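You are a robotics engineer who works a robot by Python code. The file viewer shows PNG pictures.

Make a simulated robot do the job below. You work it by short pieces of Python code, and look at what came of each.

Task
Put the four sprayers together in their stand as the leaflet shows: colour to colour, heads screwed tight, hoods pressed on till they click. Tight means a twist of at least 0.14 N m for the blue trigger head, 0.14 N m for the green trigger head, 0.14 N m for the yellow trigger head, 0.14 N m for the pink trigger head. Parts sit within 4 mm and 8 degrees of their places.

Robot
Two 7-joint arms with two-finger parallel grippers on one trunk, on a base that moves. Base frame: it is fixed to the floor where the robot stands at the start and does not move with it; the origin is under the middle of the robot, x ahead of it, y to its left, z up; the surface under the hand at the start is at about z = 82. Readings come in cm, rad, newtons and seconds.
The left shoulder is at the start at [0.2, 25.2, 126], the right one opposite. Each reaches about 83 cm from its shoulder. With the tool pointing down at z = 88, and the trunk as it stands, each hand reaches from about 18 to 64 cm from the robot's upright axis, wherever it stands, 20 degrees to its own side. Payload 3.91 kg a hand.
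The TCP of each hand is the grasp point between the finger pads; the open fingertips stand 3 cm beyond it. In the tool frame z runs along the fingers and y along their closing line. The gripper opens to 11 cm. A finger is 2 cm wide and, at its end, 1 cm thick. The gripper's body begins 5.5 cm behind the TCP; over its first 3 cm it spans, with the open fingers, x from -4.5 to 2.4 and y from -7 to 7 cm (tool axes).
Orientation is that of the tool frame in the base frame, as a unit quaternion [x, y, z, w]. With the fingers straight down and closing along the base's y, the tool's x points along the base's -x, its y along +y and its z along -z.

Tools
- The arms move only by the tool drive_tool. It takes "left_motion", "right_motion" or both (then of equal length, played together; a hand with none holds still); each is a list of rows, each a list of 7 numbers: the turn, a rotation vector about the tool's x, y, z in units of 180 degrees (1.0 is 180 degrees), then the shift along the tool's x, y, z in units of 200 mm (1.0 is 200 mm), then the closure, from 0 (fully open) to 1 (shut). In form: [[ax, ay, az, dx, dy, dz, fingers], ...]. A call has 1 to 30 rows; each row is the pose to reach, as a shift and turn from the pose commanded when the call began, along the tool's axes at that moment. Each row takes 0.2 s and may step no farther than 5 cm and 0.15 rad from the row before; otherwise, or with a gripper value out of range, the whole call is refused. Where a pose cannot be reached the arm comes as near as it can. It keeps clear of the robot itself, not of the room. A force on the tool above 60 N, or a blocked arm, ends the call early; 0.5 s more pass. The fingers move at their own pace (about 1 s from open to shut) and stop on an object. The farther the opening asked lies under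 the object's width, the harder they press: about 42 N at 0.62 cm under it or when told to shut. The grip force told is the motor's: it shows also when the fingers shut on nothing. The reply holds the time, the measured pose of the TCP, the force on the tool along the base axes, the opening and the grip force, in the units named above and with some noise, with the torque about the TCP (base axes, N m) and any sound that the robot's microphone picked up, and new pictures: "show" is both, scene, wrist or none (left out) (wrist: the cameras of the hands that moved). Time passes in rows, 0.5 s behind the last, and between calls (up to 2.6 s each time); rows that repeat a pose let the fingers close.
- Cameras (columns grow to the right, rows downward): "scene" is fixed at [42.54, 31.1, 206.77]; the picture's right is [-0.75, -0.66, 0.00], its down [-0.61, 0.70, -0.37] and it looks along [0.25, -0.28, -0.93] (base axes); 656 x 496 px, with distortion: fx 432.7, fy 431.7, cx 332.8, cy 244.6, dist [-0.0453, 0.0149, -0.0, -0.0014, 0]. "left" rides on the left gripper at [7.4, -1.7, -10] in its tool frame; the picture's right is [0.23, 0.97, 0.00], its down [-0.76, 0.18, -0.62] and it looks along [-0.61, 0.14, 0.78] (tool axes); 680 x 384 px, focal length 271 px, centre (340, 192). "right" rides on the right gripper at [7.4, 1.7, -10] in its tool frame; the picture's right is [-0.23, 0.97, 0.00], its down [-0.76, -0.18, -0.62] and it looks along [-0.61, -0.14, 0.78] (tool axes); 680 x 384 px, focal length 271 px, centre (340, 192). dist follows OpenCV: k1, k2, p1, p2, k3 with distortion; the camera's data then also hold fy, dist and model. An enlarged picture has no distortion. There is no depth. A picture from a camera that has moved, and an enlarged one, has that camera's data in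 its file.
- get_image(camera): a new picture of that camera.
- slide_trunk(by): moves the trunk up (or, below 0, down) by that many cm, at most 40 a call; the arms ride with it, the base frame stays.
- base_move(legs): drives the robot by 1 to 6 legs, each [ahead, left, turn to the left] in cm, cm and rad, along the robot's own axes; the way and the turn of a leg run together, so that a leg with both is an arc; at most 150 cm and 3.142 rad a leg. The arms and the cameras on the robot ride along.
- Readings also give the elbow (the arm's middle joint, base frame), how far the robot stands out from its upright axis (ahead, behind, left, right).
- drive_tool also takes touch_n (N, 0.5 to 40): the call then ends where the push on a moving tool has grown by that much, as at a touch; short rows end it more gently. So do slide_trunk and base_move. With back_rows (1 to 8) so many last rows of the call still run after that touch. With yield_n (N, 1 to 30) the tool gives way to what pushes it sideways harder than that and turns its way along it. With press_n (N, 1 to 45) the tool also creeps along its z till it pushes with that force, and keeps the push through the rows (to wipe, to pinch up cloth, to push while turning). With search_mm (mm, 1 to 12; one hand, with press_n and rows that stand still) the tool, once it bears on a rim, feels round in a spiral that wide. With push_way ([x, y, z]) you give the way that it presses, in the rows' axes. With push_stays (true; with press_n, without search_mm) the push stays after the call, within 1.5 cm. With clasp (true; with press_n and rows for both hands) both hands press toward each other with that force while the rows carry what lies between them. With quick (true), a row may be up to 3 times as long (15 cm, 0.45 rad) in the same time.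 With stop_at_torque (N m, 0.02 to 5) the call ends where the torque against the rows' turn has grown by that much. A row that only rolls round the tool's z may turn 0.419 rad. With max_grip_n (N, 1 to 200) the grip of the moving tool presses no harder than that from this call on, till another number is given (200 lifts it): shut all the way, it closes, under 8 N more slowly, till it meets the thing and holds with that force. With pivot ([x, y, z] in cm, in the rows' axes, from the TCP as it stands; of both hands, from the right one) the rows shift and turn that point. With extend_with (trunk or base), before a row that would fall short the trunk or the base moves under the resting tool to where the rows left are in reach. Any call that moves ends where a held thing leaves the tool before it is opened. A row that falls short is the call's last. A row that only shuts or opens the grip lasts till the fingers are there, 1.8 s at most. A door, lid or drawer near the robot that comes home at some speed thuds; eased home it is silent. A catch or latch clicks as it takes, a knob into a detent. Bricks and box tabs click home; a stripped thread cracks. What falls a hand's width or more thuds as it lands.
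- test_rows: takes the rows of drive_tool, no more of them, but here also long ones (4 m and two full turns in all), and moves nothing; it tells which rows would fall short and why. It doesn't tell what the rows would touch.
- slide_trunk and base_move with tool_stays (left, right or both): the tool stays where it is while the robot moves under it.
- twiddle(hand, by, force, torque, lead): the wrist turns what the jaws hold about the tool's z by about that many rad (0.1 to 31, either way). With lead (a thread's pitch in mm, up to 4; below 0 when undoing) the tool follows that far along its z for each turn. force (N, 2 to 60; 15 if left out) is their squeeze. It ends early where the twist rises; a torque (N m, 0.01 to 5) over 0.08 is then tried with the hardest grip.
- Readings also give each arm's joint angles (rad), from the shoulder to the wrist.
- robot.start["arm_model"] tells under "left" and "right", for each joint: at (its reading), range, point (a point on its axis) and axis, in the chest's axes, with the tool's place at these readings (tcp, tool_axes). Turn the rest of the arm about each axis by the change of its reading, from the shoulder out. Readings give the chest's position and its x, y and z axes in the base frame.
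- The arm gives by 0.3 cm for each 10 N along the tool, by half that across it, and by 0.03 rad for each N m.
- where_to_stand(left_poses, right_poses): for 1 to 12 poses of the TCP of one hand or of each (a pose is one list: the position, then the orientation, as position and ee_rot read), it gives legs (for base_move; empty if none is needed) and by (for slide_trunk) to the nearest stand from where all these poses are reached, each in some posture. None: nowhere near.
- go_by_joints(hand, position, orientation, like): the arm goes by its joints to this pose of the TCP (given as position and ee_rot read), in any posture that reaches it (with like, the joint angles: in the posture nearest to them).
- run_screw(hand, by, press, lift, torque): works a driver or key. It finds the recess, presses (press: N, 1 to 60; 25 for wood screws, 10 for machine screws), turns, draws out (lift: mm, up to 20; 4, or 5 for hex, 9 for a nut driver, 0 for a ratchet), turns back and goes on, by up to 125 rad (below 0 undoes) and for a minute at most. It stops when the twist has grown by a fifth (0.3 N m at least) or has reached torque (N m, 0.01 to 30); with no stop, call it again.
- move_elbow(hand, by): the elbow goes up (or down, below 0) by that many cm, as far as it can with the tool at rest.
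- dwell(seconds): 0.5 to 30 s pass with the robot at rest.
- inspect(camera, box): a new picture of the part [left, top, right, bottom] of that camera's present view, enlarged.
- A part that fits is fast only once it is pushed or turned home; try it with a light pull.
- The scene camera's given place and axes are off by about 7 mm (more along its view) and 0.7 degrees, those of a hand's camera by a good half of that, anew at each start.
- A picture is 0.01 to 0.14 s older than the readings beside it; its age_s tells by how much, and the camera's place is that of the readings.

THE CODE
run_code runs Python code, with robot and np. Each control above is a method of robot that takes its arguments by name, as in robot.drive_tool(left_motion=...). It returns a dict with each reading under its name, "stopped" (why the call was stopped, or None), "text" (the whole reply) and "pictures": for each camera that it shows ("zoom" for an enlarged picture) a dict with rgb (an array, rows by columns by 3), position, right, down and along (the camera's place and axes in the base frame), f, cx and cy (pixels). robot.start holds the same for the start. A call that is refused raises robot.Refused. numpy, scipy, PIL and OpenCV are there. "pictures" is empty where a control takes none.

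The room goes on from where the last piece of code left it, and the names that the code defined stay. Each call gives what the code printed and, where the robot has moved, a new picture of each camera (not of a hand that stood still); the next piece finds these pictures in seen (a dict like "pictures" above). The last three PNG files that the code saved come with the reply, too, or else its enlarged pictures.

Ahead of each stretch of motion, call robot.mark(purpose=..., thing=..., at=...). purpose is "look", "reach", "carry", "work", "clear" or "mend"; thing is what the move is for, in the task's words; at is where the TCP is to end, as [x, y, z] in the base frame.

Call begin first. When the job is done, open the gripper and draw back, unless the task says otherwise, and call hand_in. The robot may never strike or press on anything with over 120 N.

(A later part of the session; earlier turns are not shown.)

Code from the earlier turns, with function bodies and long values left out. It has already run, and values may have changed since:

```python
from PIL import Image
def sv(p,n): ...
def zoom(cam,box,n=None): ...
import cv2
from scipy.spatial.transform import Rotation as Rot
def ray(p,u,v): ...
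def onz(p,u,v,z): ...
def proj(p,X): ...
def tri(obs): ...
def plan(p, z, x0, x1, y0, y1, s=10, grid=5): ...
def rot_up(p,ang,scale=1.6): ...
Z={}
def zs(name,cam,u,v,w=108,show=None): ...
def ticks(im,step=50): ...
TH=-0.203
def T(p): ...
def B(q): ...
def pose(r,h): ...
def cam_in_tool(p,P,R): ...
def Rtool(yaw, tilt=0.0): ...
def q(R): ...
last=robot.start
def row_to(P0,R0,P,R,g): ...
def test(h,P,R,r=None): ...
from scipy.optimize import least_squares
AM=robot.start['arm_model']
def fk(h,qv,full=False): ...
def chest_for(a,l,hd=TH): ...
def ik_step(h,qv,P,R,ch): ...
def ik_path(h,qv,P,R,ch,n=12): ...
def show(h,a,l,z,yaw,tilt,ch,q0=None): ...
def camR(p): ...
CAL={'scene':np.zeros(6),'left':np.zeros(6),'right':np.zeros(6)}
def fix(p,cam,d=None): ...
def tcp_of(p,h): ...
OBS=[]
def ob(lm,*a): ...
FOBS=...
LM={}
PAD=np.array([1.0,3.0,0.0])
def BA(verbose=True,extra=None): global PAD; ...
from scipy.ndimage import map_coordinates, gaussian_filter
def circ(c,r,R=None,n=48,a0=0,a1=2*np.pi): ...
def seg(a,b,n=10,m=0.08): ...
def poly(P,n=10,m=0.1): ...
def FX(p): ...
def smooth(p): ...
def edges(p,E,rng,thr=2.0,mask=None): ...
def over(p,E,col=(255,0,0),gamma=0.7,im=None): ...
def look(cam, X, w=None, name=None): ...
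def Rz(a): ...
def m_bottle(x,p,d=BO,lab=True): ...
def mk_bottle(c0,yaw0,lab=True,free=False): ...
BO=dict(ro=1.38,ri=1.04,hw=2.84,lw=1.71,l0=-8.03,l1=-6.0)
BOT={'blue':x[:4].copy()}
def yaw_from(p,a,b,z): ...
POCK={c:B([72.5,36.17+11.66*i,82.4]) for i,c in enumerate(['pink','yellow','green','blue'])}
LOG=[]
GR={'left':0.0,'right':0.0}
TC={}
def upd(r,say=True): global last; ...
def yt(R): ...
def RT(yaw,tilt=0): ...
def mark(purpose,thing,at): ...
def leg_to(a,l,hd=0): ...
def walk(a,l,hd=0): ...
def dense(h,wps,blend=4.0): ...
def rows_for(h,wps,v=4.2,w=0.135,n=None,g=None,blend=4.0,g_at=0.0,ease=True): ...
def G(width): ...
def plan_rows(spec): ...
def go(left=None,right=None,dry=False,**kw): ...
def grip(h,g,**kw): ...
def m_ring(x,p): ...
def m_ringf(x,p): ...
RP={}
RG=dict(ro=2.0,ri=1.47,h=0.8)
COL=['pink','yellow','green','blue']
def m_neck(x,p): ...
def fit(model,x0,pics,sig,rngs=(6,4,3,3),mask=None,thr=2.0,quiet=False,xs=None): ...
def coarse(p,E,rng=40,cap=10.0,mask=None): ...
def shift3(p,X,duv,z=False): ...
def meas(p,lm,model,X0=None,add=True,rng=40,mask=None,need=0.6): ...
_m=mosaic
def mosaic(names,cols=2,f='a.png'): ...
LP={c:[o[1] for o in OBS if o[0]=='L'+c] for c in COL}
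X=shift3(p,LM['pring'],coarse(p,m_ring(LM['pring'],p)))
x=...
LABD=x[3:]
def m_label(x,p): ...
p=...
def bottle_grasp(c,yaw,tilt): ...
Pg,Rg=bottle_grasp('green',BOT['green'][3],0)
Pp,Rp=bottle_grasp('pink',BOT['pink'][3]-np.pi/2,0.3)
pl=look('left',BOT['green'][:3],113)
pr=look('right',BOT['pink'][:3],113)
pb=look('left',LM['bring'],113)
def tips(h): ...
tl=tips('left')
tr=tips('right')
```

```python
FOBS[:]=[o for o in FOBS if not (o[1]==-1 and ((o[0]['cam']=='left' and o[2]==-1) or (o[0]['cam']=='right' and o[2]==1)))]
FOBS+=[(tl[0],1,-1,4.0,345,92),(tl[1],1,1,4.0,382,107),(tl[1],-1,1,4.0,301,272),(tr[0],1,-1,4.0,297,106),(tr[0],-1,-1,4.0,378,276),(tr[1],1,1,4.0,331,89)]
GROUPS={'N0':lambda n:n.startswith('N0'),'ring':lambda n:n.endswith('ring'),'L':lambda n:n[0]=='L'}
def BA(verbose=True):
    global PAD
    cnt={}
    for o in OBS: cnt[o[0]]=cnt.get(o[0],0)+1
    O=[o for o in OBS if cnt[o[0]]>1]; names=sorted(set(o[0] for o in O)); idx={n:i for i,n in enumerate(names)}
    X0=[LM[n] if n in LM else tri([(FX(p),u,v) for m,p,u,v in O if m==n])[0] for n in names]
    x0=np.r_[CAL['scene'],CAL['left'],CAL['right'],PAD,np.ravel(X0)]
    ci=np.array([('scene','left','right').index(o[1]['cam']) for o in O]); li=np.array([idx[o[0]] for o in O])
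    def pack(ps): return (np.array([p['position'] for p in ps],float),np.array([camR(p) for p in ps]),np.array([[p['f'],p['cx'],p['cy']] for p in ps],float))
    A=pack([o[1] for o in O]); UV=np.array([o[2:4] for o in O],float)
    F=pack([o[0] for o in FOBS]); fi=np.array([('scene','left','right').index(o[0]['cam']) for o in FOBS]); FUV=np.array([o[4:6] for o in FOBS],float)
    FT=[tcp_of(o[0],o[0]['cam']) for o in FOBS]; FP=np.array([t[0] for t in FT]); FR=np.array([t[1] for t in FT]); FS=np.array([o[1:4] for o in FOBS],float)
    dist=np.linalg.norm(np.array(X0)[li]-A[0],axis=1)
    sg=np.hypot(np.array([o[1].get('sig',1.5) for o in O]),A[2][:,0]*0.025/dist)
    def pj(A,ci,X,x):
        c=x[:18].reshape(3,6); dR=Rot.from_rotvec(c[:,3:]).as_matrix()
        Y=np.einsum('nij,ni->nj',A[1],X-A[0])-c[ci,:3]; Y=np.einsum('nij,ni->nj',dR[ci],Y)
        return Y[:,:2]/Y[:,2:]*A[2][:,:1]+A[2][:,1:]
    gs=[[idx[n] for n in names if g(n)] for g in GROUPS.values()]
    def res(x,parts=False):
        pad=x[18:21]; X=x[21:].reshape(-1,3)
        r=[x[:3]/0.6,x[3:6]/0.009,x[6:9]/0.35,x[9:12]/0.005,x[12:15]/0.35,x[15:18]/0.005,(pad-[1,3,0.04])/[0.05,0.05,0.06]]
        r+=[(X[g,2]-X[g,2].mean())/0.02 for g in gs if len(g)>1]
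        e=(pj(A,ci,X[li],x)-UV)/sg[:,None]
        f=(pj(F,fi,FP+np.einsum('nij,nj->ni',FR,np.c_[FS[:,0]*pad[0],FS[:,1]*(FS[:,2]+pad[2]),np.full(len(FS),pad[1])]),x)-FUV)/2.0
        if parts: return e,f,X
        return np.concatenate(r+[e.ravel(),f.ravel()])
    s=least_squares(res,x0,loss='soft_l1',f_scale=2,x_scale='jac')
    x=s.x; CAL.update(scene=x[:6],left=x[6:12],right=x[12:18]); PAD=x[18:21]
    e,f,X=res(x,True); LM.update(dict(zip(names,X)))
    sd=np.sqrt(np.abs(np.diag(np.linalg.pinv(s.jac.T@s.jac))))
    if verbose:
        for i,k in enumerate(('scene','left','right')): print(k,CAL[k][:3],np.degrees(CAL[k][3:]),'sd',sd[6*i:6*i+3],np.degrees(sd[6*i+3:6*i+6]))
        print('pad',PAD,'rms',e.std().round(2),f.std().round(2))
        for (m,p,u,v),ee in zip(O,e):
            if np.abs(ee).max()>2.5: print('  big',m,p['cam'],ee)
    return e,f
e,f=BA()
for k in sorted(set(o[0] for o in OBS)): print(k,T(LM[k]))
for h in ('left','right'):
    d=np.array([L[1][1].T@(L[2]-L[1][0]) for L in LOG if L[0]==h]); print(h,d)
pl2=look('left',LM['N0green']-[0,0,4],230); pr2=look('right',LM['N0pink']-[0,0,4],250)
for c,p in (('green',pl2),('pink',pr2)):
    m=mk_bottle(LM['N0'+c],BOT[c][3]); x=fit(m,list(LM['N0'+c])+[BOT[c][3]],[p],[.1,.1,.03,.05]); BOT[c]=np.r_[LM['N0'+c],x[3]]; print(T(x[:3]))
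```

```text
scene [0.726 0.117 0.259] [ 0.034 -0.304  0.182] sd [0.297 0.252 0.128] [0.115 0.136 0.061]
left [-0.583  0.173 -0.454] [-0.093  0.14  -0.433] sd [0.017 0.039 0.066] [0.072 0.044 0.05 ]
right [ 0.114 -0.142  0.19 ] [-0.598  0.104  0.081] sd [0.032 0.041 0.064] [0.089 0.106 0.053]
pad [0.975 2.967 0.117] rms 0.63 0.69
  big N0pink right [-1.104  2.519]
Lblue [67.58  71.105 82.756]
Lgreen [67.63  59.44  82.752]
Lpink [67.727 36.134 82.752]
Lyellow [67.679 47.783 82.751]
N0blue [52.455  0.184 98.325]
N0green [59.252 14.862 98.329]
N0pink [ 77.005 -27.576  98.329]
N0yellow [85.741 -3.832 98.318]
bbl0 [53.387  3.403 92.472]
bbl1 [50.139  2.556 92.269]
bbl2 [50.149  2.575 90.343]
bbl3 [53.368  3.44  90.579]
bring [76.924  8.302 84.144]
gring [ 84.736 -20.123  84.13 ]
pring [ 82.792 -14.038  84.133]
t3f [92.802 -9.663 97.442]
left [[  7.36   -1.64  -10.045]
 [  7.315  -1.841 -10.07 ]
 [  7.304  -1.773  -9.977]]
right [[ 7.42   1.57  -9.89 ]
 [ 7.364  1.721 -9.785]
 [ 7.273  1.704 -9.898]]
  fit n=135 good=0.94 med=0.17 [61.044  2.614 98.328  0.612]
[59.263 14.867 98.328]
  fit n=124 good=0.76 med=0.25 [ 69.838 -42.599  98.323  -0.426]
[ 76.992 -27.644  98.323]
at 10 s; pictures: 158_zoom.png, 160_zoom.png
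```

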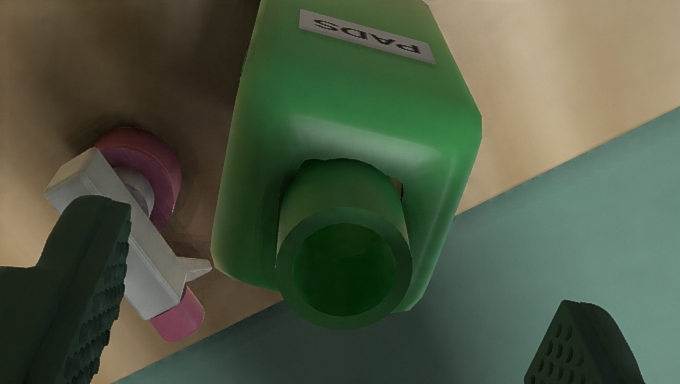

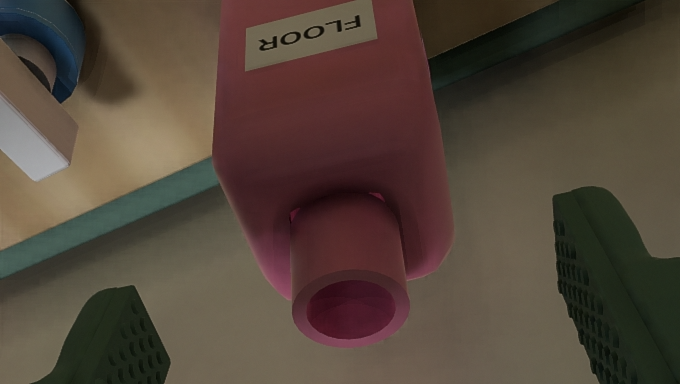

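```python
def bottle_grasp(c,yaw,tilt):
    R=Rtool(yaw,tilt); P=np.r_[BOT[c][:2],BOT[c][2]-5.85]-1.3*R[:,2]
    return P,R
Pg,Rg=bottle_grasp('green',BOT['green'][3],0)
Pp,Rp=bottle_grasp('pink',BOT['pink'][3]-np.pi/2,0.3)
print(T(Pg),T(Pp))
mark('reach','green bottle and pink bottle',Pg)
go(left=dict(wps=[(Pg,Rg)],v=2.5),right=dict(wps=[(Pp,Rp)],v=2.5))
GR.update(left=1.0,right=1.0)
upd(robot.drive_tool(left_motion=[[0,0,0,0,0,0,1.0]],right_motion=[[0,0,0,0,0,0,1.0]],max_grip_n=20))
```

```text
[59.252 14.862 93.779] [ 77.09  -27.201  93.721]
t=11.7 stopped: None | base [19.2  8.8] 0.035
  left [59.24 14.89 93.82] yaw/tilt 0.814 -0.001 w 8.0 g 0.1 F [0.7, 0.4, 0.2] M [-0.03, 0.03, -0.02] q [ 1.79  0.24 -2.1   1.71 -1.53  1.05 -0.94] elb [ 52.  40. 127.]
  right [ 77.09 -26.98  93.74] yaw/tilt -1.791 0.306 w 7.99 g 0.2 F [-0.4, 0.3, -0.4] M [0.02, 0.02, -0.02] q [ 1.72 -0.26  2.2   0.96 -2.32 -1.02  1.4 ] elb [ 53.  -9. 125.]
  >> left joints allow a turn about the tool's z of: [1.92, -4.014]
  >> right joints allow a turn about the tool's z of: [1.571, -4.538]
  >> stops so far: 1
t=13.7 stopped: None | base [19.2  8.8] 0.035
  left [59.19 14.83 93.76] yaw/tilt 0.812 -0.000 w 5.57 g 20.8 F [0.2, -0.3, 0.3] M [-0.03, -0.03, -0.01] q [ 1.79  0.24 -2.1   1.71 -1.54  1.05 -0.93] elb [ 52.  41. 128.]
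  right [ 77.06 -26.96  93.72] yaw/tilt -1.791 0.306 w 5.55 g 20.4 F [0.7, 0.2, 0.1] M [-0.02, -0.04, -0.01] q [ 1.72 -0.26  2.2   0.96 -2.32 -1.01  1.4 ] elb [ 53.  -9. 125.]
  >> left joints allow a turn about the tool's z of: [1.92, -4.014]
  >> right joints allow a turn about the tool's z of: [1.571, -4.538]
  >> stops so far: 1
at 14 s; pictures: scene, right, left
```

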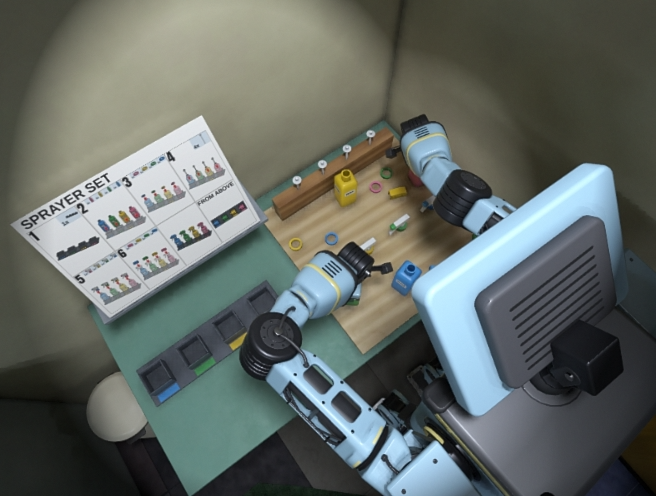

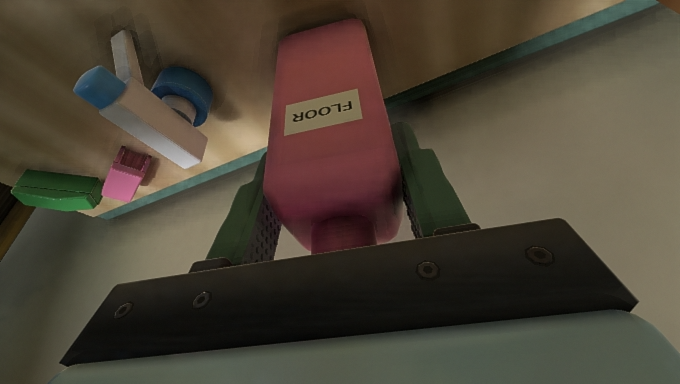

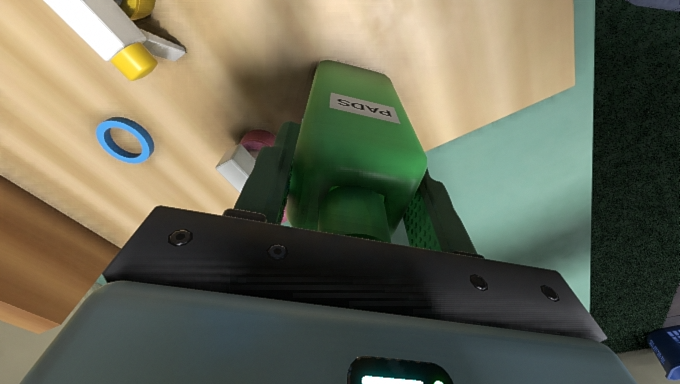

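```python
def rel(h,X,Rm):
    P,R=TC[h]; return R.T@(np.array(X)-P),R.T@Rm
def wld(h,H):
    P,R=TC[h]; return P+R@H[0],R@H[1]
def tool_for(H,X,Rm):
    R=Rm@H[1].T; return np.array(X)-R@H[0],R
def m_lab(X,Rm):
    return poly([X+Rm@np.array([-BO['hw'],s*BO['lw'],z]) for s,z in [(-1,BO['l0']),(1,BO['l0']),(1,BO['l1']),(-1,BO['l1'])]],16)
def held_bottle(h,H,sig=(.15,.1,.15,.01,.02,.01)):
    X,Rm=wld(h,H); p=look(h,X+Rm@np.array([-2.8,0,-7]),170)
    f=lambda x,p:m_lab(X+Rm@x[:3],Rm@Rot.from_rotvec(x[3:]).as_matrix())
    X2=shift3(p,X+Rm@np.array([-2.8,0,-7]),coarse(p,f(np.zeros(6),p),30)); d=Rm.T@(X2-X)-[-2.8,0,-7]
    x=fit(f,np.zeros(6),[p],sig,xs=np.r_[d,0,0,0]); held_bottle.im=over(p,f(x,p))
    return rel(h,X+Rm@x[:3],Rm@Rot.from_rotvec(x[3:]).as_matrix())
HELD={'left':rel('left',BOT['green'][:3],Rz(BOT['green'][3])),'right':rel('right',BOT['pink'][:3],Rz(BOT['pink'][3]-np.pi/2))}
for h in HELD: print(HELD[h][0],held_bottle(h,HELD[h])[0])
aB,lB=18.5,47.8
def carry_pose(X,R,a,l):
    # pose now, such that it is (X,R) once the base stands at a,l square to the table
    x,y,th=last['robot x, y, heading']; Q=Rz(th-TH); return np.array([x,y,0])+Q@(np.array(X)-B([a,l,0])),Q@R
for i,c in enumerate(COL): POCK[c]=LM['L'+c]+B([4.7,0,0])
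spec={}
for h,c in (('left','green'),('right','pink')):
    P,R=carry_pose(*tool_for(HELD[h],POCK[c]+[0,0,15.1+9.5],Rz(TH)),aB,lB); print(T(P))
    P0,R0=TC[h]; up=P0+[0,0,9]+(B([0,2.5,0]) if h=='right' else 0)
    spec[h]=dict(wps=[(up,R0),(P,R)])
go(**spec,dry=True)
```

```text
fit n=64 good=1.00 med=0.07 [-0.008  0.002 -0.074  0.001 -0.    -0.001]
[-0.06  -0.016 -4.568] [-0.052 -0.014 -4.494]
  fit n=64 good=1.00 med=0.13 [-0.082 -0.074 -0.124 -0.005 -0.011  0.003]
[-1.975  0.073 -4.213] [-1.859 -0.    -4.119]
[ 72.504  22.307 102.784]
[ 72.867  -1.112 102.74 ]
rows 18 every row is in reach
at 14 s; pictures: scene, 170_zoom.png, 172_zoom.png
```

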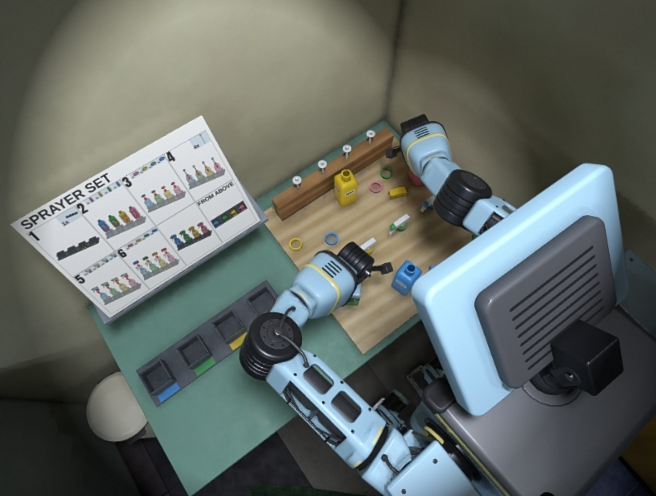

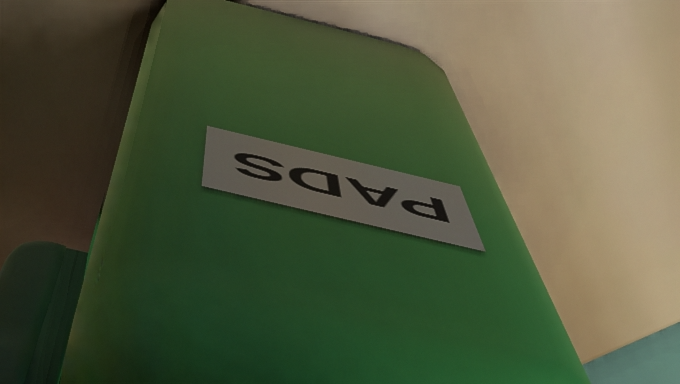

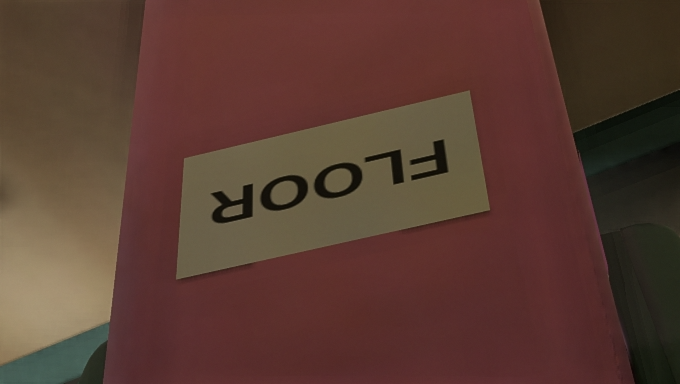

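```python
mark('carry','green bottle and pink bottle',tool_for(HELD['left'],POCK['green']+[0,0,15.1],Rz(TH))[0])
go(**spec)
walk(aB,lB)
```

```text
t=20.3 stopped: None | base [19.2  8.8] 0.035
  left [ 72.5   22.28 102.8 ] yaw/tilt 0.036 0.005 w 5.57 g 20.1 F [1.1, -0.1, 0.0] M [0.0, 0.0, -0.01] q [ 1.83  0.33 -1.94  1.29 -1.35  1.3  -2.24] elb [ 51.  43. 129.]
  right [ 72.88  -1.15 102.89] yaw/tilt 0.036 0.309 w 5.55 g 21.2 F [-0.2, -0.2, -0.3] M [0.02, -0.01, 0.0] q [ 0.8  -0.23 -0.16  1.6  -0.16 -2.    0.17] elb [ 43.  -7. 103.]
  >> left joints allow a turn about the tool's z of: [0.698, -5.411]
  >> right joints allow a turn about the tool's z of: [0.175, -4.014]
  >> stops so far: 1
t=24.1 stopped: stopped in leg 1: the held thing left the tool; the commanded pose is now the measured one | base [19.  21.3] 0.023
  left [ 72.26  34.36 102.8 ] yaw/tilt 0.030 0.007 w 2.67 g 15.8 F [-0.9, 0.8, 0.3] M [0.05, 0.0, 0.03] q [ 1.83  0.33 -1.94  1.28 -1.35  1.3  -2.23] elb [ 51.  55. 129.]
  right [ 72.53  10.66 102.98] yaw/tilt 0.021 0.311 w 5.55 g 20.4 F [-0.6, -0.4, 0.0] M [0.02, -0.01, -0.03] q [ 0.8  -0.2  -0.19  1.6  -0.12 -2.    0.2 ] elb [ 43.   4. 103.]
  >> stops so far: 1
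  >> stopped in leg 1: the held thing left the tool; the commanded pose is now the measured one
at 24 s; pictures: scene, right, left
```

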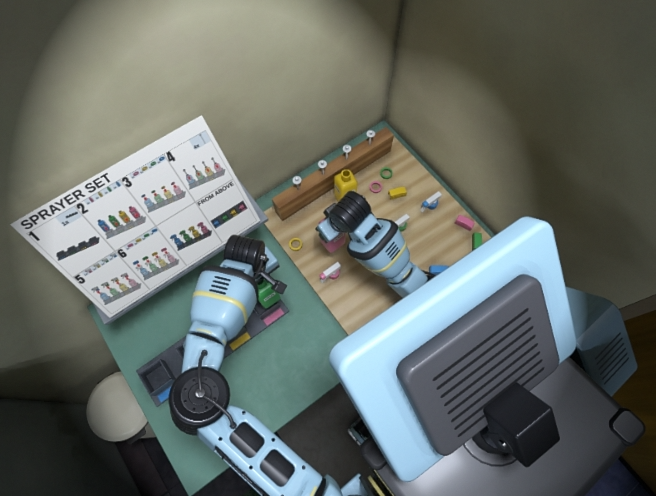

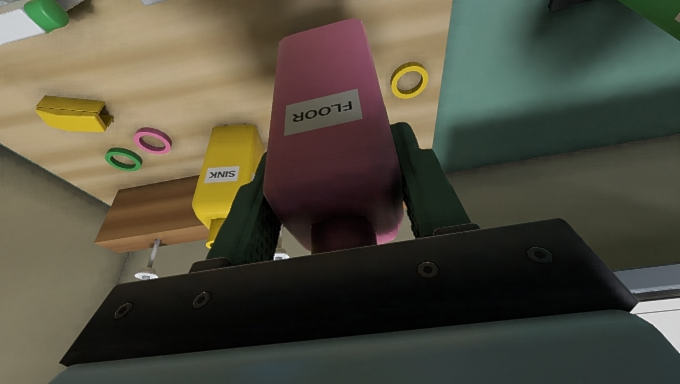

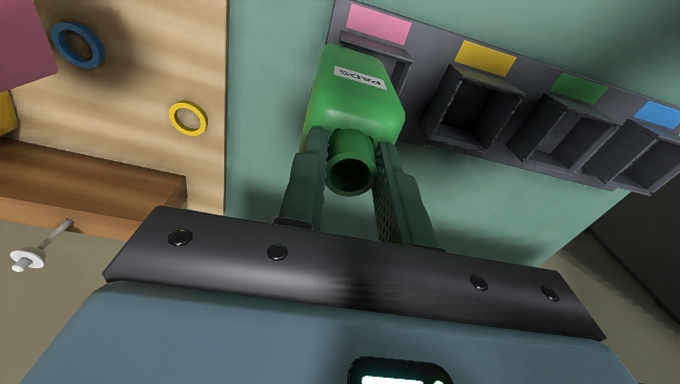

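```python
print(last['text'])
P,R=TC['left']
p=look('left',P+[0,0,-6],300); Z['slip']=p
X=P+[0,0,-1.5]; X=shift3(p,X,coarse(p,m_neck(X,p),60)); m=mk_bottle(X,TH)
x=fit(m,list(X)+[TH+0.03],[p],[1,1,2,.1],rngs=(20,14,9,5,3,3)); print(T(x[:3]),x[3]-TH)
Image.fromarray(over(p,m(x,p))).save('a.png')
zoom('scene',[215,240,335,340],'b.png'); zoom('scene',[310,190,490,330],'c.png')
```

```text
time: 24.1
left_position: [77.63, 18.81, 102.8]
left_ee_rot: [0.087, 0.996, -0.001, 0.003]
left_wrist_force: [-0.9, 0.8, 0.3]
left_wrist_torque: [0.05, 0.0, 0.03]
left_width: 2.67
left_grip_force: 15.8
left_joint angles: [1.826, 0.326, -1.937, 1.285, -1.354, 1.297, -2.231]
left_elbow: [60.95, 44.11, 129.31]
right_position: [73.04, -4.17, 102.76]
right_ee_rot: [0.089, 0.984, -0.011, 0.153]
right_wrist_force: [-0.6, -0.4, 0.0]
right_wrist_torque: [0.02, -0.01, -0.03]
right_width: 5.55
right_grip_force: 20.4
right_joint angles: [0.805, -0.201, -0.187, 1.595, -0.122, -2.0, 0.201]
right_elbow: [42.49, -4.99, 102.78]
trunk travel left (down, up): [-51.4, 0.0]
robot x, y, heading: [22.87, 17.02, -0.18]
stands out: [58.5, 28.0, 41.0, 31.8]
chest position: [21.39, 17.15, 126.26]
chest axes: [[0.9771, -0.1755, -0.1204], [0.1769, 0.9842, 0.0008], [0.1184, -0.0221, 0.9927]]
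stops so far: 1
stopped in leg 1: the held thing left the tool; the commanded pose is now the measured one
  fit n=132 good=0.92 med=0.18 [ 77.846  19.033 102.034  -0.204]
[ 72.41   34.336 102.034] -0.0010050782338357211
at 24 s; pictures: a.png, b.png, c.png
```

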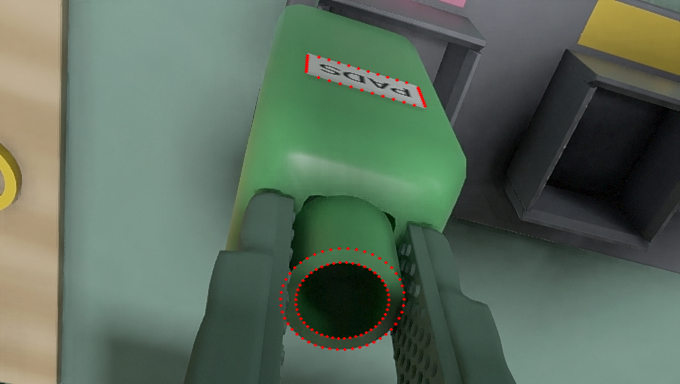

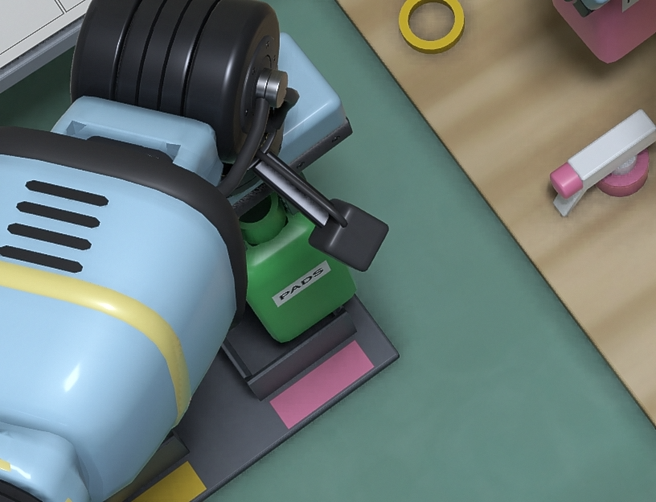

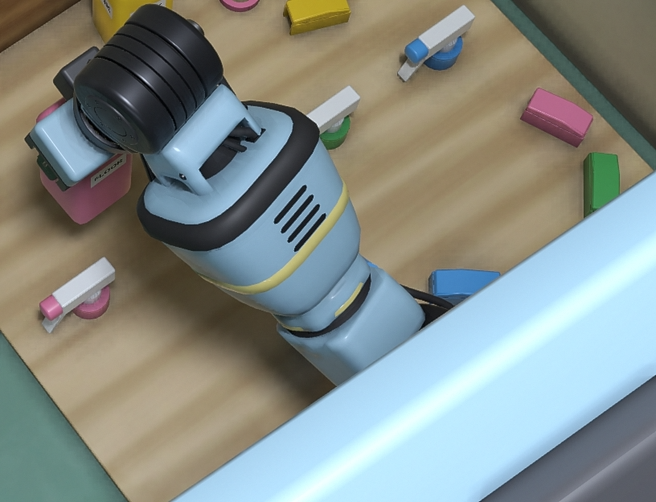

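```python
def chest(): return np.array(last['chest position']),np.array(last['chest axes']).T
def nullscan(h,P,R,ch,q0,step=0.08,n=60):
    C,A=ch; out=[]; rg=np.array(AM[h]['range'])
    q0,e,_=ik_path(h,q0,P,R,ch)
    for sgn in (1,-1):
        qv=q0.copy(); prev=None; part=[]
        for i in range(n):
            p,r,pts,axs=fk(h,qv,True); J=np.r_[np.cross(axs,p-pts).T/30,axs.T]; v=np.linalg.svd(J)[2][-1]
            if prev is None: v*=np.sign(v[2])*sgn
            elif v@prev<0: v=-v
            prev=v; q2=qv+step*v
            if np.any(q2<rg[:,0]) or np.any(q2>rg[:,1]): break
            qv,e,pts=ik_step(h,q2,P,R,ch); part.append((qv,T(pts[3]),e))
        out=(part[::-1]+out) if sgn==-1 else part
    return out
for qv,el,e in nullscan('right',*TC['right'],chest(),last['right_joint angles'],0.1,80)[::4]: print(qv.round(2),el.round(0),round(e,2))
```

```text
[ 0.82 -0.16 -0.23  1.59 -0.06 -2.    0.25] [ 43.   3. 103.] 0.0
[ 0.79 -0.37 -0.01  1.59 -0.37 -1.96  0.01] [ 41.   9. 104.] 0.0
at 24 s; pictures: none, as the robot has not moved
```

```python
def branches(h,P,R,ch,seeds=40):
    rg=np.array(AM[h]['range']); rs=np.random.RandomState(0); sols=[]
    for i in range(seeds):
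        qv=rg[:,0]+rs.rand(7)*(rg[:,1]-rg[:,0])
        for k in range(2): qv,e,pts=ik_step(h,qv,P,R,ch)
        p,r=fk(h,qv)
        if e<0.05 and Rot.from_matrix((ch[1]@r).T@R).magnitude()<0.01: sols.append((qv,T(pts[3])))
    return sorted(sols,key=lambda s:(np.sign(s[0][5]),s[1][2]))
Pp2,Rp2=tool_for(HELD['right'],POCK['pink']+[0,0,15.1],Rz(TH))
for nm,dz in (('hover',9.5),('down',0)):
    print(nm)
    for qv,el in branches('right',Pp2+[0,0,dz],Rp2,chest_for(18.5,47.8),60): print(qv.round(2),el.round(0))
```

```text
hover
[ 0.8  -0.29 -0.1   1.57 -0.25 -1.97  0.1 ] [ 41.  32. 103.]
[ 1.02  0.23 -0.73  1.57  0.57 -1.87  0.74] [ 46.  17. 107.]
[ 1.38  0.45 -1.28  1.57  1.02 -1.56  1.04] [ 49.  11. 117.]
[ 1.54  0.47 -1.51  1.57  1.16 -1.42  1.11] [ 49.  10. 122.]
[ 1.67  0.47 -1.7   1.57  1.27 -1.3   1.16] [ 50.  10. 125.]
[ 2.01  0.34 -2.2   1.57  1.59 -0.95  1.22] [ 50.  14. 135.]
[ 1.15  0.34 -0.94  1.57 -2.37  1.76 -2.26] [ 47.  14. 111.]
[ 1.16  0.35 -0.96  1.57 -2.35  1.75 -2.25] [ 47.  13. 111.]
[ 1.35  0.44 -1.24  1.57 -2.15  1.59 -2.11] [ 49.  11. 117.]
[ 2.01  0.34 -2.2   1.57 -1.55  0.95 -1.93] [ 50.  14. 134.]
[ 2.03  0.33 -2.23  1.57 -1.53  0.92 -1.93] [ 50.  14. 135.]
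down
[ 0.73  0.01 -0.43  1.48  0.13 -1.76  0.43] [ 40.  24. 100.]
[ 0.65 -0.35  0.    1.48 -0.35 -1.71  0.03] [ 37.  34. 101.]
[ 0.83  0.16 -0.65  1.48  0.37 -1.71  0.62] [ 42.  19. 102.]
[ 0.83  0.17 -0.66  1.48  0.37 -1.7   0.63] [ 42.  19. 102.]
[ 1.22  0.42 -1.31  1.48  0.88 -1.42  1.02] [ 47.  12. 112.]
[ 1.67  0.39 -1.99  1.48  1.27 -1.02  1.24] [ 51.  13. 124.]
[ 1.88  0.25 -2.34  1.48  1.5  -0.77  1.3 ] [ 51.  16. 130.]
[ 0.95  0.29 -0.88  1.48 -2.57  1.62 -2.35] [ 44.  15. 105.]
[ 0.96  0.3  -0.9   1.48 -2.55  1.61 -2.34] [ 44.  15. 106.]
[ 1.07  0.37 -1.09  1.48 -2.41  1.53 -2.23] [ 46.  13. 109.]
[ 1.2   0.42 -1.29  1.48 -2.28  1.43 -2.14] [ 47.  12. 112.]
[ 1.81  0.31 -2.22  1.48 -1.73  0.86 -1.85] [ 51.  15. 128.]
[ 1.98  0.13 -2.55  1.48 -1.45  0.59 -1.85] [ 51.  20. 133.]
at 24 s; pictures: none, as the robot has not moved
```

```python
HELD['left']=rel('left',x[:3],Rz(x[3])); print(HELD['left'])
P,R=TC['left']
mark('mend','green bottle',P+[0,0,3])
grip('left',1.0,max_grip_n=35)
go(left=dict(wps=[(P+[0,0,3],R)],v=1.5))
H=held_bottle('left',HELD['left']); print(H)
Image.fromarray(held_bottle.im).save('a.png')
```

```text
(array([-0.149, -0.024,  0.772]), array([[-0.999, -0.031, -0.007],
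       [-0.031,  1.   , -0.   ],
       [ 0.007, -0.   , -1.   ]]))
t=24.5 stopped: None | base [19.  21.3] 0.023
  left [ 72.25  34.37 102.8 ] yaw/tilt 0.030 0.007 w 2.65 g 32.7 F [0.1, -0.3, 0.3] M [0.02, 0.01, -0.04] q [ 1.83  0.33 -1.94  1.28 -1.35  1.3  -2.23] elb [ 51.  55. 129.]
  right [ 72.53  10.67 102.99] yaw/tilt 0.021 0.311 w 5.55 g 20.6 F [-0.9, -0.4, -0.5] M [0.02, -0.03, 0.0] q [ 0.8  -0.2  -0.19  1.6  -0.12 -2.    0.2 ] elb [ 43.   4. 103.]
  >> left joints allow a turn about the tool's z of: [0.698, -5.411]
  >> stops so far: 1
t=25.9 stopped: None | base [19.  21.3] 0.023
  left [ 72.35  34.21 105.86] yaw/tilt 0.031 0.006 w 2.65 g 32.6 F [-1.1, -0.1, -0.4] M [-0.01, -0.01, -0.05] q [ 1.87  0.33 -1.91  1.29 -1.33  1.35 -2.24] elb [ 51.  55. 131.]
  right [ 72.52  10.69 102.99] yaw/tilt 0.022 0.311 w 5.55 g 19.7 F [-0.7, 0.2, 0.0] M [0.0, 0.0, 0.02] q [ 0.8  -0.2  -0.19  1.6  -0.12 -2.    0.2 ] elb [ 43.   4. 103.]
  >> left joints allow a turn about the tool's z of: [0.698, -5.411]
  >> stops so far: 1
  fit n=64 good=1.00 med=0.10 [ 0.005 -0.001 -0.029 -0.    -0.    -0.004]
(array([-0.153, -0.025,  0.801]), array([[-0.999, -0.035, -0.007],
       [-0.035,  0.999, -0.   ],
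       [ 0.007,  0.   , -1.   ]]))
at 26 s; pictures: scene, left, a.png
```

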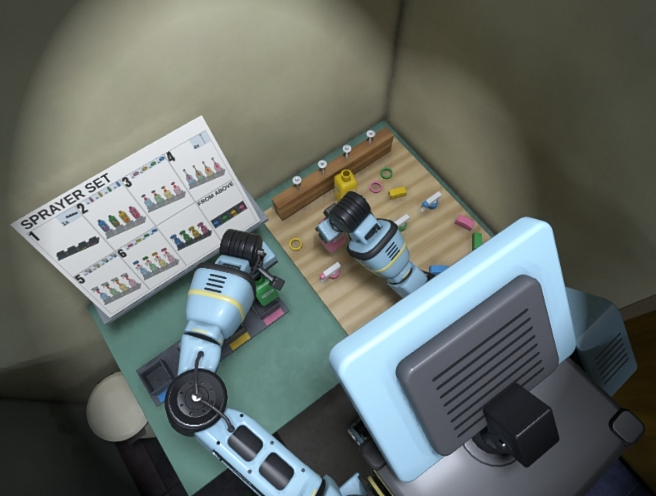

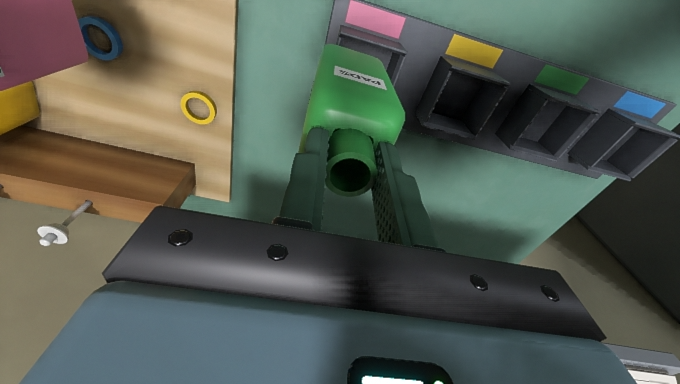

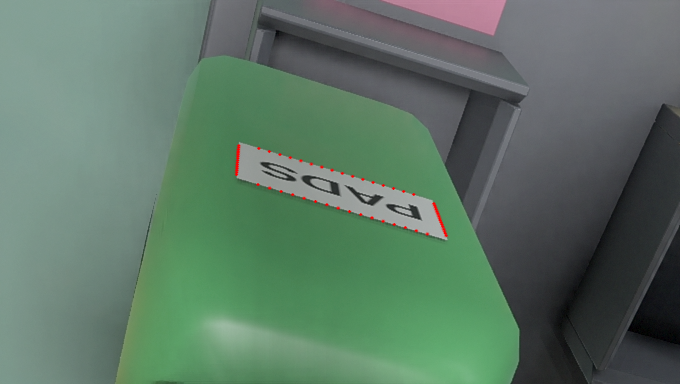

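```python
HELD['left']=H
for c in COL: meas(look('left',LM['L'+c],113),'L'+c,m_label,rng=25)
for n in ('yring','bring'): meas(look('left',LM[n],113),n,m_ring)
meas(RP['yring'][1],'yring',m_ring)
for n in ('yring','pring','gring'): meas(look('right',LM[n],113),n,m_ring)
BA();
mark('carry','green bottle and pink bottle',POCK['green']+[0,0,15.9])
grip('right',1.0,max_grip_n=35)
walk(aB,lB)
```

```text
Lpink left moved [-0.03 -0.03 -0.06] good 0.80
    Lyellow left moved [-0.04  0.    0.  ] good 0.98
    Lgreen left moved [-0.06  0.05  0.02] good 0.89
    Lblue left moved [-0.07  0.05  0.05] good 0.96
    yring left moved [-0.18 -0.25  0.12] good 1.00
    bring left moved [ 0.05 -0.06  0.  ] good 0.50
    yring left moved [-0.12 -0.17  0.01] good 1.00
    yring right moved [0.12 0.01 0.17] good 0.42
    pring right moved [ 0.11 -0.08  0.09] good 0.90
    gring right moved [ 0.1  -0.06  0.1 ] good 0.82
scene [0.78  0.231 0.318] [ 0.107 -0.316  0.134] sd [0.292 0.253 0.114] [0.115 0.132 0.053]
left [-0.586  0.196 -0.546] [-0.125  0.144 -0.471] sd [0.014 0.04  0.059] [0.055 0.033 0.042]
right [ 0.11  -0.118  0.104] [-0.622  0.107  0.189] sd [0.02  0.043 0.057] [0.084 0.062 0.04 ]
pad [0.976 2.938 0.138] rms 0.72 0.77
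  big N0pink right [-0.471  3.282]
t=27.0 stopped: None | base [19.  21.3] 0.023
  left [ 72.35  34.22 105.85] yaw/tilt 0.031 0.006 w 2.65 g 32.3 F [-0.5, -0.2, -0.4] M [-0.03, -0.01, 0.02] q [ 1.87  0.33 -1.91  1.29 -1.33  1.35 -2.24] elb [ 51.  55. 131.]
  right [ 72.46  10.57 102.78] yaw/tilt 0.021 0.309 w 5.5 g 32.6 F [0.2, 0.1, -0.4] M [0.03, -0.02, -0.05] q [ 0.8  -0.2  -0.18  1.6  -0.12 -2.    0.2 ] elb [ 43.   4. 103.]
  >> right joints allow a turn about the tool's z of: [0.175, -4.014]
  >> stops so far: 1
t=29.8 stopped: None | base [19.1 47.7] 0.001
  left [ 72.27  59.53 105.94] yaw/tilt 0.005 0.006 w 2.65 g 32.7 F [-0.1, 0.5, -1.3] M [0.0, -0.03, 0.01] q [ 1.87  0.33 -1.91  1.29 -1.33  1.35 -2.24] elb [ 51.  81. 131.]
  right [ 71.73  35.94 102.79] yaw/tilt -0.002 0.310 w 5.5 g 32.9 F [1.2, 0.2, -0.6] M [0.0, -0.02, -0.01] q [ 0.8  -0.2  -0.18  1.6  -0.12 -2.    0.2 ] elb [ 42.  30. 103.]
  >> stops so far: 1
at 30 s; pictures: scene, right, left, 210_zoom.png, 212_zoom.png, 214_zoom.png
```

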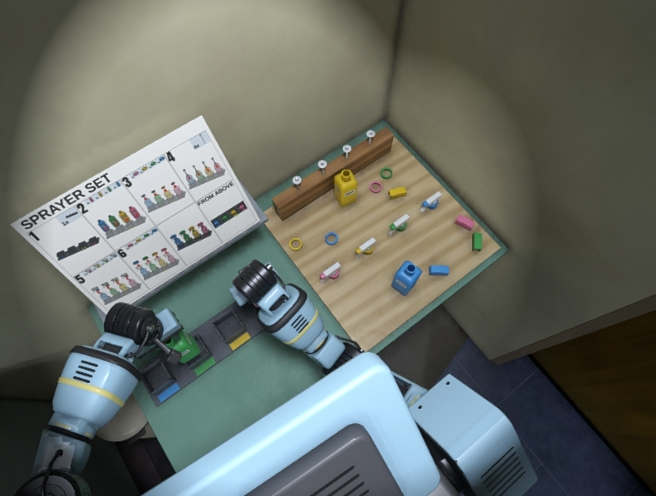

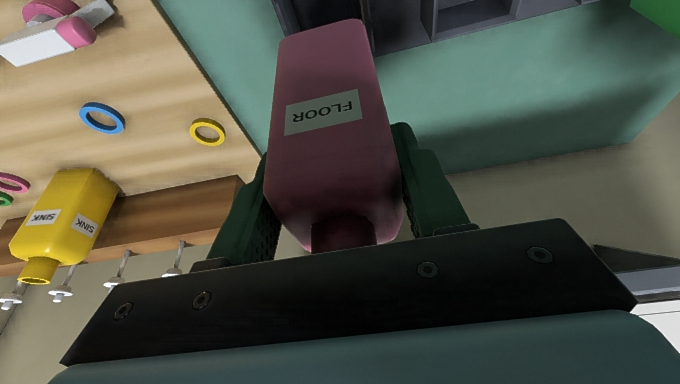

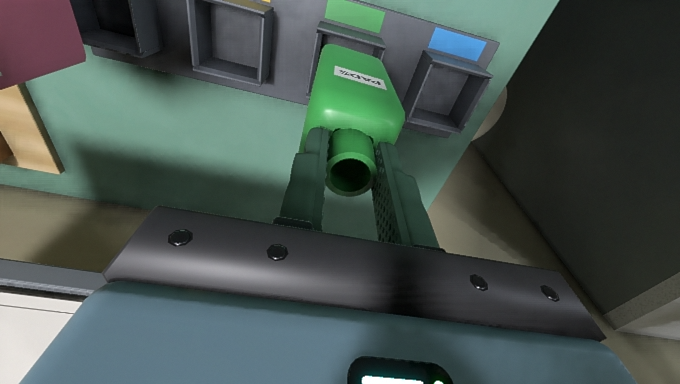

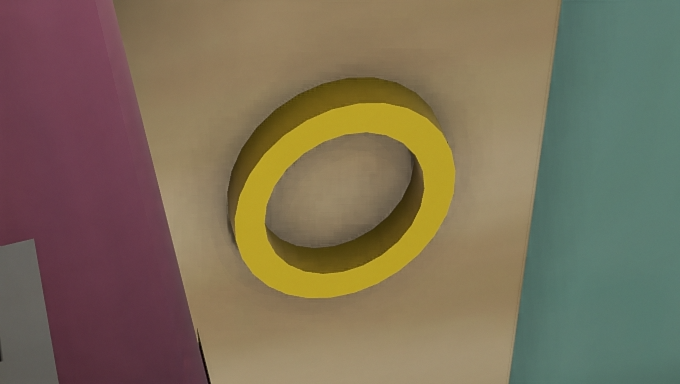

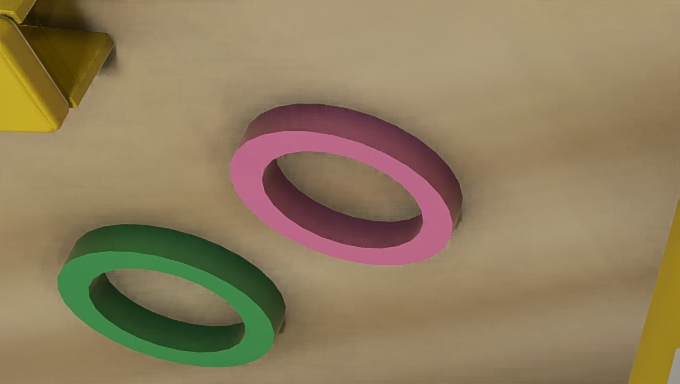

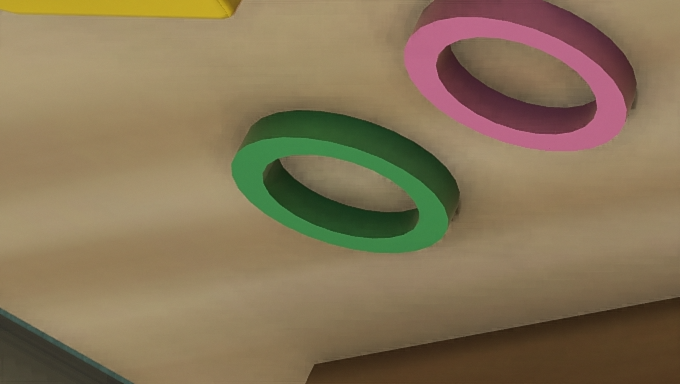

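```python
for c in ('green','blue'): meas(look('left',LM['L'+c],113),'L'+c,m_label,rng=25)
ps=[look('right',LM[n],113) for n in ('yring','bring')]
for n,p in zip(('yring','bring'),ps):
    X=shift3(p,LM[n],coarse(p,m_ring(LM[n],p))); x=fit(m_ringf,list(X)+[2.0,1.45],[p],[.3,.3,.01,.2,.2])
RG.update(ro=x[3],ri=x[4])
for n,p in zip(('yring','bring'),ps): meas(p,n,m_ring)
meas(look('right',LM['N0yellow'],113),'N0yellow',m_neck)
BA()
for k in sorted(set(o[0] for o in OBS)): print(k,T(LM[k]))
pb=look('left',LM['Lblue']+B([4.7,0,3]),130); py=look('left',LM['Lyellow']+B([4.7,0,3]),150)
def planT(p,z,c,half=5,s=60,grid=1,gamma=0.55):
    c=T(c); aa=np.arange(c[0]+half,c[0]-half,-1/s); ll=np.arange(c[1]+half,c[1]-half,-1/s); Lm,Am=np.meshgrid(ll,aa)
    X=np.stack([np.cos(TH)*Am-np.sin(TH)*Lm,np.sin(TH)*Am+np.cos(TH)*Lm,np.full(Am.shape,z)],-1).reshape(-1,3)
    uv=proj(FX(p),X).astype(np.float32); im=cv2.remap((255*(p['rgb']/255.)**gamma).astype(np.uint8),uv[:,0].reshape(Am.shape),uv[:,1].reshape(Am.shape),cv2.INTER_CUBIC)
    for a in np.arange(np.ceil(aa[-1]),aa[0],grid):
        for l in np.arange(np.ceil(ll[-1]),ll[0],grid): cv2.circle(im,(int(round((ll[0]-l)*s)),int(round((aa[0]-a)*s))),1,(255,0,0),-1)
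        cv2.putText(im,'%g'%a,(2,int((aa[0]-a)*s)+4),0,0.4,(255,255,0),1)
    for l in np.arange(np.ceil(ll[-1]),ll[0],grid): cv2.putText(im,'%g'%l,(int((ll[0]-l)*s)-8,12),0,0.4,(255,255,0),1)
    return im
zp=LM['Lblue'][2]
mosaic([planT(pb,zp+4.1,LM['Lblue']+B([4.7,0,0])),planT(py,zp+4.1,LM['Lyellow']+B([4.7,0,0])),planT(pb,zp,LM['Lblue']+B([4.7,0,0])),planT(py,zp,LM['Lyellow']+B([4.7,0,0]))],f='a.png')
mosaic([over(p,np.zeros((0,6)),gamma=0.5) for p in (pb,py)],f='b.png')
```

```text
Lgreen left moved [ 0.19 -0.11 -0.04] good 0.62
    Lblue left moved [ 0.23 -0.06 -0.03] good 0.91
  fit n=96 good=1.00 med=0.23 [84.037  1.357 84.142  1.991  1.436]
  fit n=96 good=1.00 med=0.27 [77.034 -7.213 84.088  1.985  1.433]
    yring right moved [ 0.02  0.17 -0.11] good 1.00
    bring right moved [ 0.02  0.16 -0.19] good 1.00
    N0yellow right moved [-0.09  0.01 -0.18] good 1.00
scene [0.701 0.307 0.424] [ 0.133 -0.279  0.316] sd [0.291 0.245 0.091] [0.111 0.131 0.046]
left [-0.569  0.137 -0.425] [-0.196  0.076 -0.289] sd [0.014 0.036 0.056] [0.057 0.033 0.037]
right [ 0.16  -0.119  0.216] [-0.498 -0.067  0.061] sd [0.018 0.037 0.052] [0.078 0.053 0.036]
pad [0.977 2.962 0.107] rms 1.32 0.55
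  big gring left [-2.741  0.203]
  big Lblue left [-2.957  2.05 ]
  big pring right [ 0.921 -5.524]
  big gring right [ 1.016 -5.845]
  big Lgreen left [ 0.889 -3.355]
  big Lblue left [ 1.34  -4.167]
Lblue [67.689 70.9   83.029]
Lgreen [67.706 59.288 83.021]
Lpink [67.73  36.087 83.017]
Lyellow [67.706 47.675 83.017]
N0blue [52.432  0.178 98.259]
N0green [59.267 14.883 98.265]
N0pink [ 76.984 -27.621  98.266]
N0yellow [85.732 -3.922 98.244]
bbl0 [53.399  3.382 92.368]
bbl1 [50.149  2.537 92.151]
bbl2 [50.166  2.552 90.209]
bbl3 [53.388  3.416 90.462]
bring [76.961  8.289 84.022]
gring [ 84.725 -20.224  84.042]
pring [ 82.794 -14.127  84.043]
t3f [92.742 -9.763 97.43 ]
yring [82.116 18.102 84.026]
at 30 s; pictures: a.png, b.png
```

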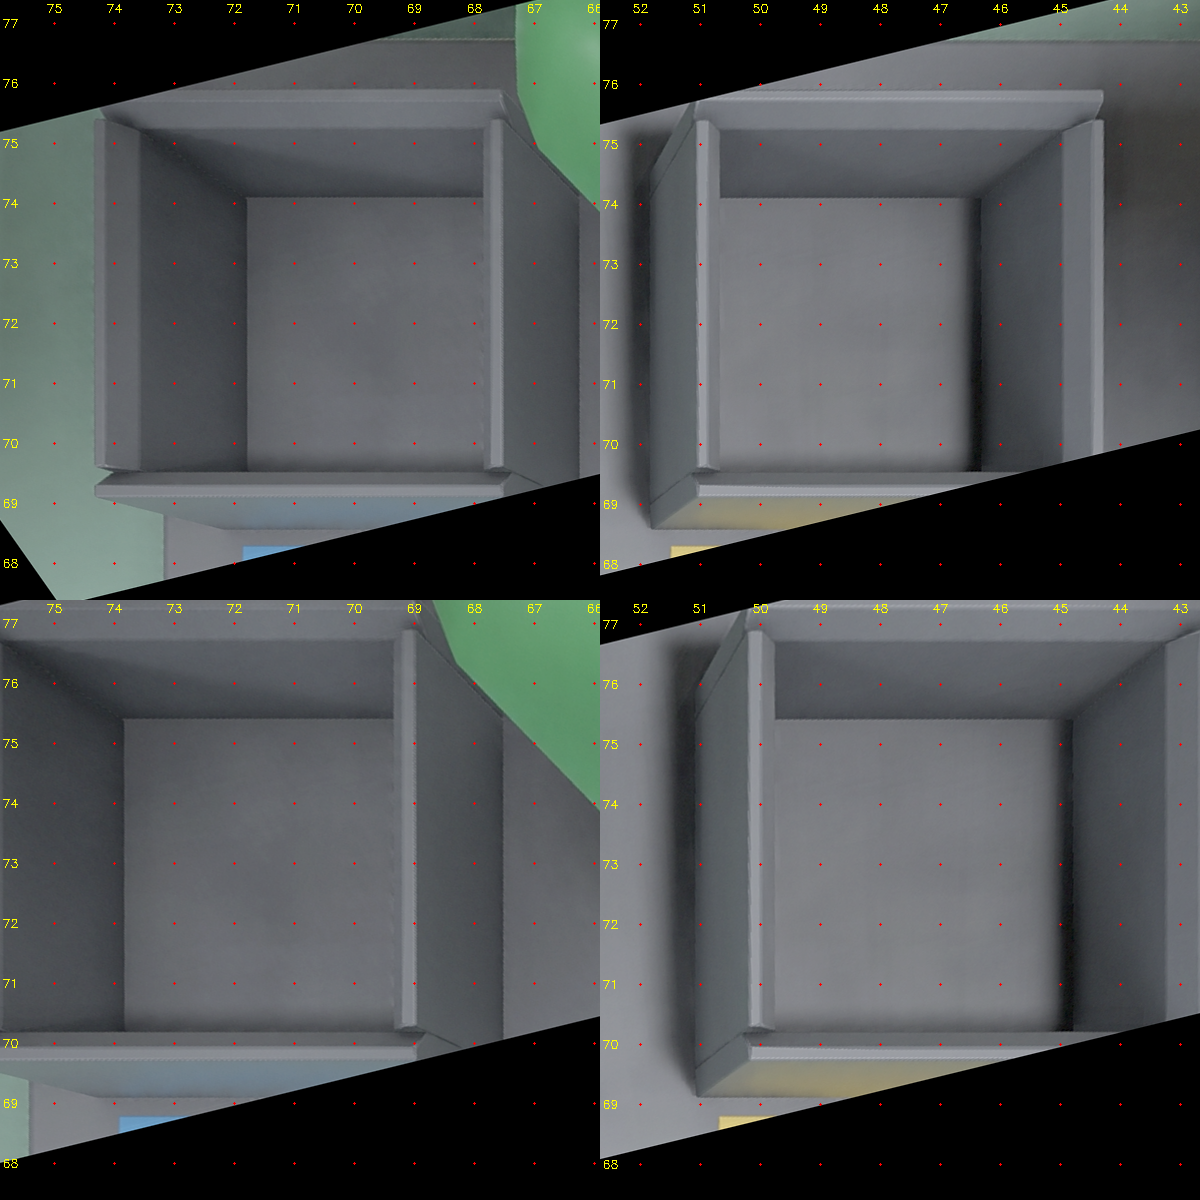

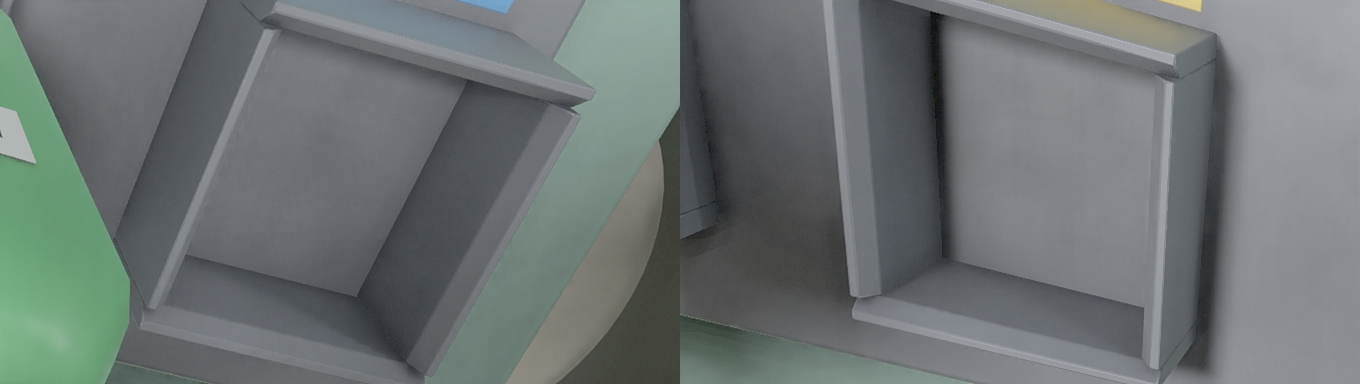

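```python
for i,c in enumerate(COL): POCK[c]=B([72.5,47.68+11.62*(i-1),83.0])
def held_neck(h,H):
    X,Rm=wld(h,H); p=look(h,X+Rm@np.array([-1,0,-3]),230)
    def f(x,p):
        X2,R2=X+Rm@x[:3],Rm@Rot.from_rotvec(x[3:]).as_matrix()
        return np.vstack([m_lab(X2,R2),circ(X2,1.04,R2),circ(X2,1.38,R2)])
    x=fit(f,np.zeros(6),[p],(.2,.1,.2,.01,.02,.02),rngs=(9,6,4,3)); held_bottle.im=over(p,f(x,p))
    return rel(h,X+Rm@x[:3],Rm@Rot.from_rotvec(x[3:]).as_matrix())
HELD['left']=held_neck('left',HELD['left']); print(HELD['left'])
P,R=tool_for(HELD['left'],POCK['green']+[0,0,15.05],Rz(TH)); print(T(P),yt(R))
mark('carry','green bottle',P)
go(left=dict(wps=[(P+[0,0,5.2],R),(P-[0,0,0.5],R)],v=1.0,blend=1.0,ease=False),touch_n=6)
X,Rm=wld('left',HELD['left']); print(T(X))
```

```text
fit n=144 good=0.87 med=0.13 [ 0.004  0.008  0.005 -0.001 -0.001 -0.006]
(array([-0.158, -0.017,  0.796]), array([[-0.999, -0.041, -0.007],
       [-0.041,  0.999,  0.001],
       [ 0.007,  0.001, -1.   ]]))
[72.336 59.31  98.845] (np.float64(0.04055309691472786), np.float64(0.006746199086785082))
t=33.6 stopped: stopped in row 8 (left hand): the force on the tool changed by as much as was asked; the commanded pose now lies on the row's line, as far along as the tool got | base [19.1 47.6] 0.001
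  left [72.3  59.15 98.67] yaw/tilt 0.036 0.006 w 2.65 g 32.8 F [-0.3, 0.9, 0.7] M [0.05, -0.05, 0.03] q [ 1.75  0.3  -1.95  1.24 -1.4   1.25 -2.2 ] elb [ 52.  80. 127.]
  right [ 71.75  35.8  102.71] yaw/tilt -0.002 0.308 w 5.5 g 32.7 F [0.9, 0.5, -0.1] M [-0.01, 0.02, -0.01] q [ 0.8  -0.2  -0.18  1.6  -0.12 -2.    0.2 ] elb [ 42.  29. 103.]
  >> left joints allow a turn about the tool's z of: [0.698, -5.411]
  >> stops so far: 1
  >> stopped in row 8 (left hand): the force on the tool changed by as much as was asked; the commanded pose now lies on the row's line, as far along as the tool got
[72.458 59.142 97.873]
at 34 s; pictures: scene, left, 237_zoom.png
```

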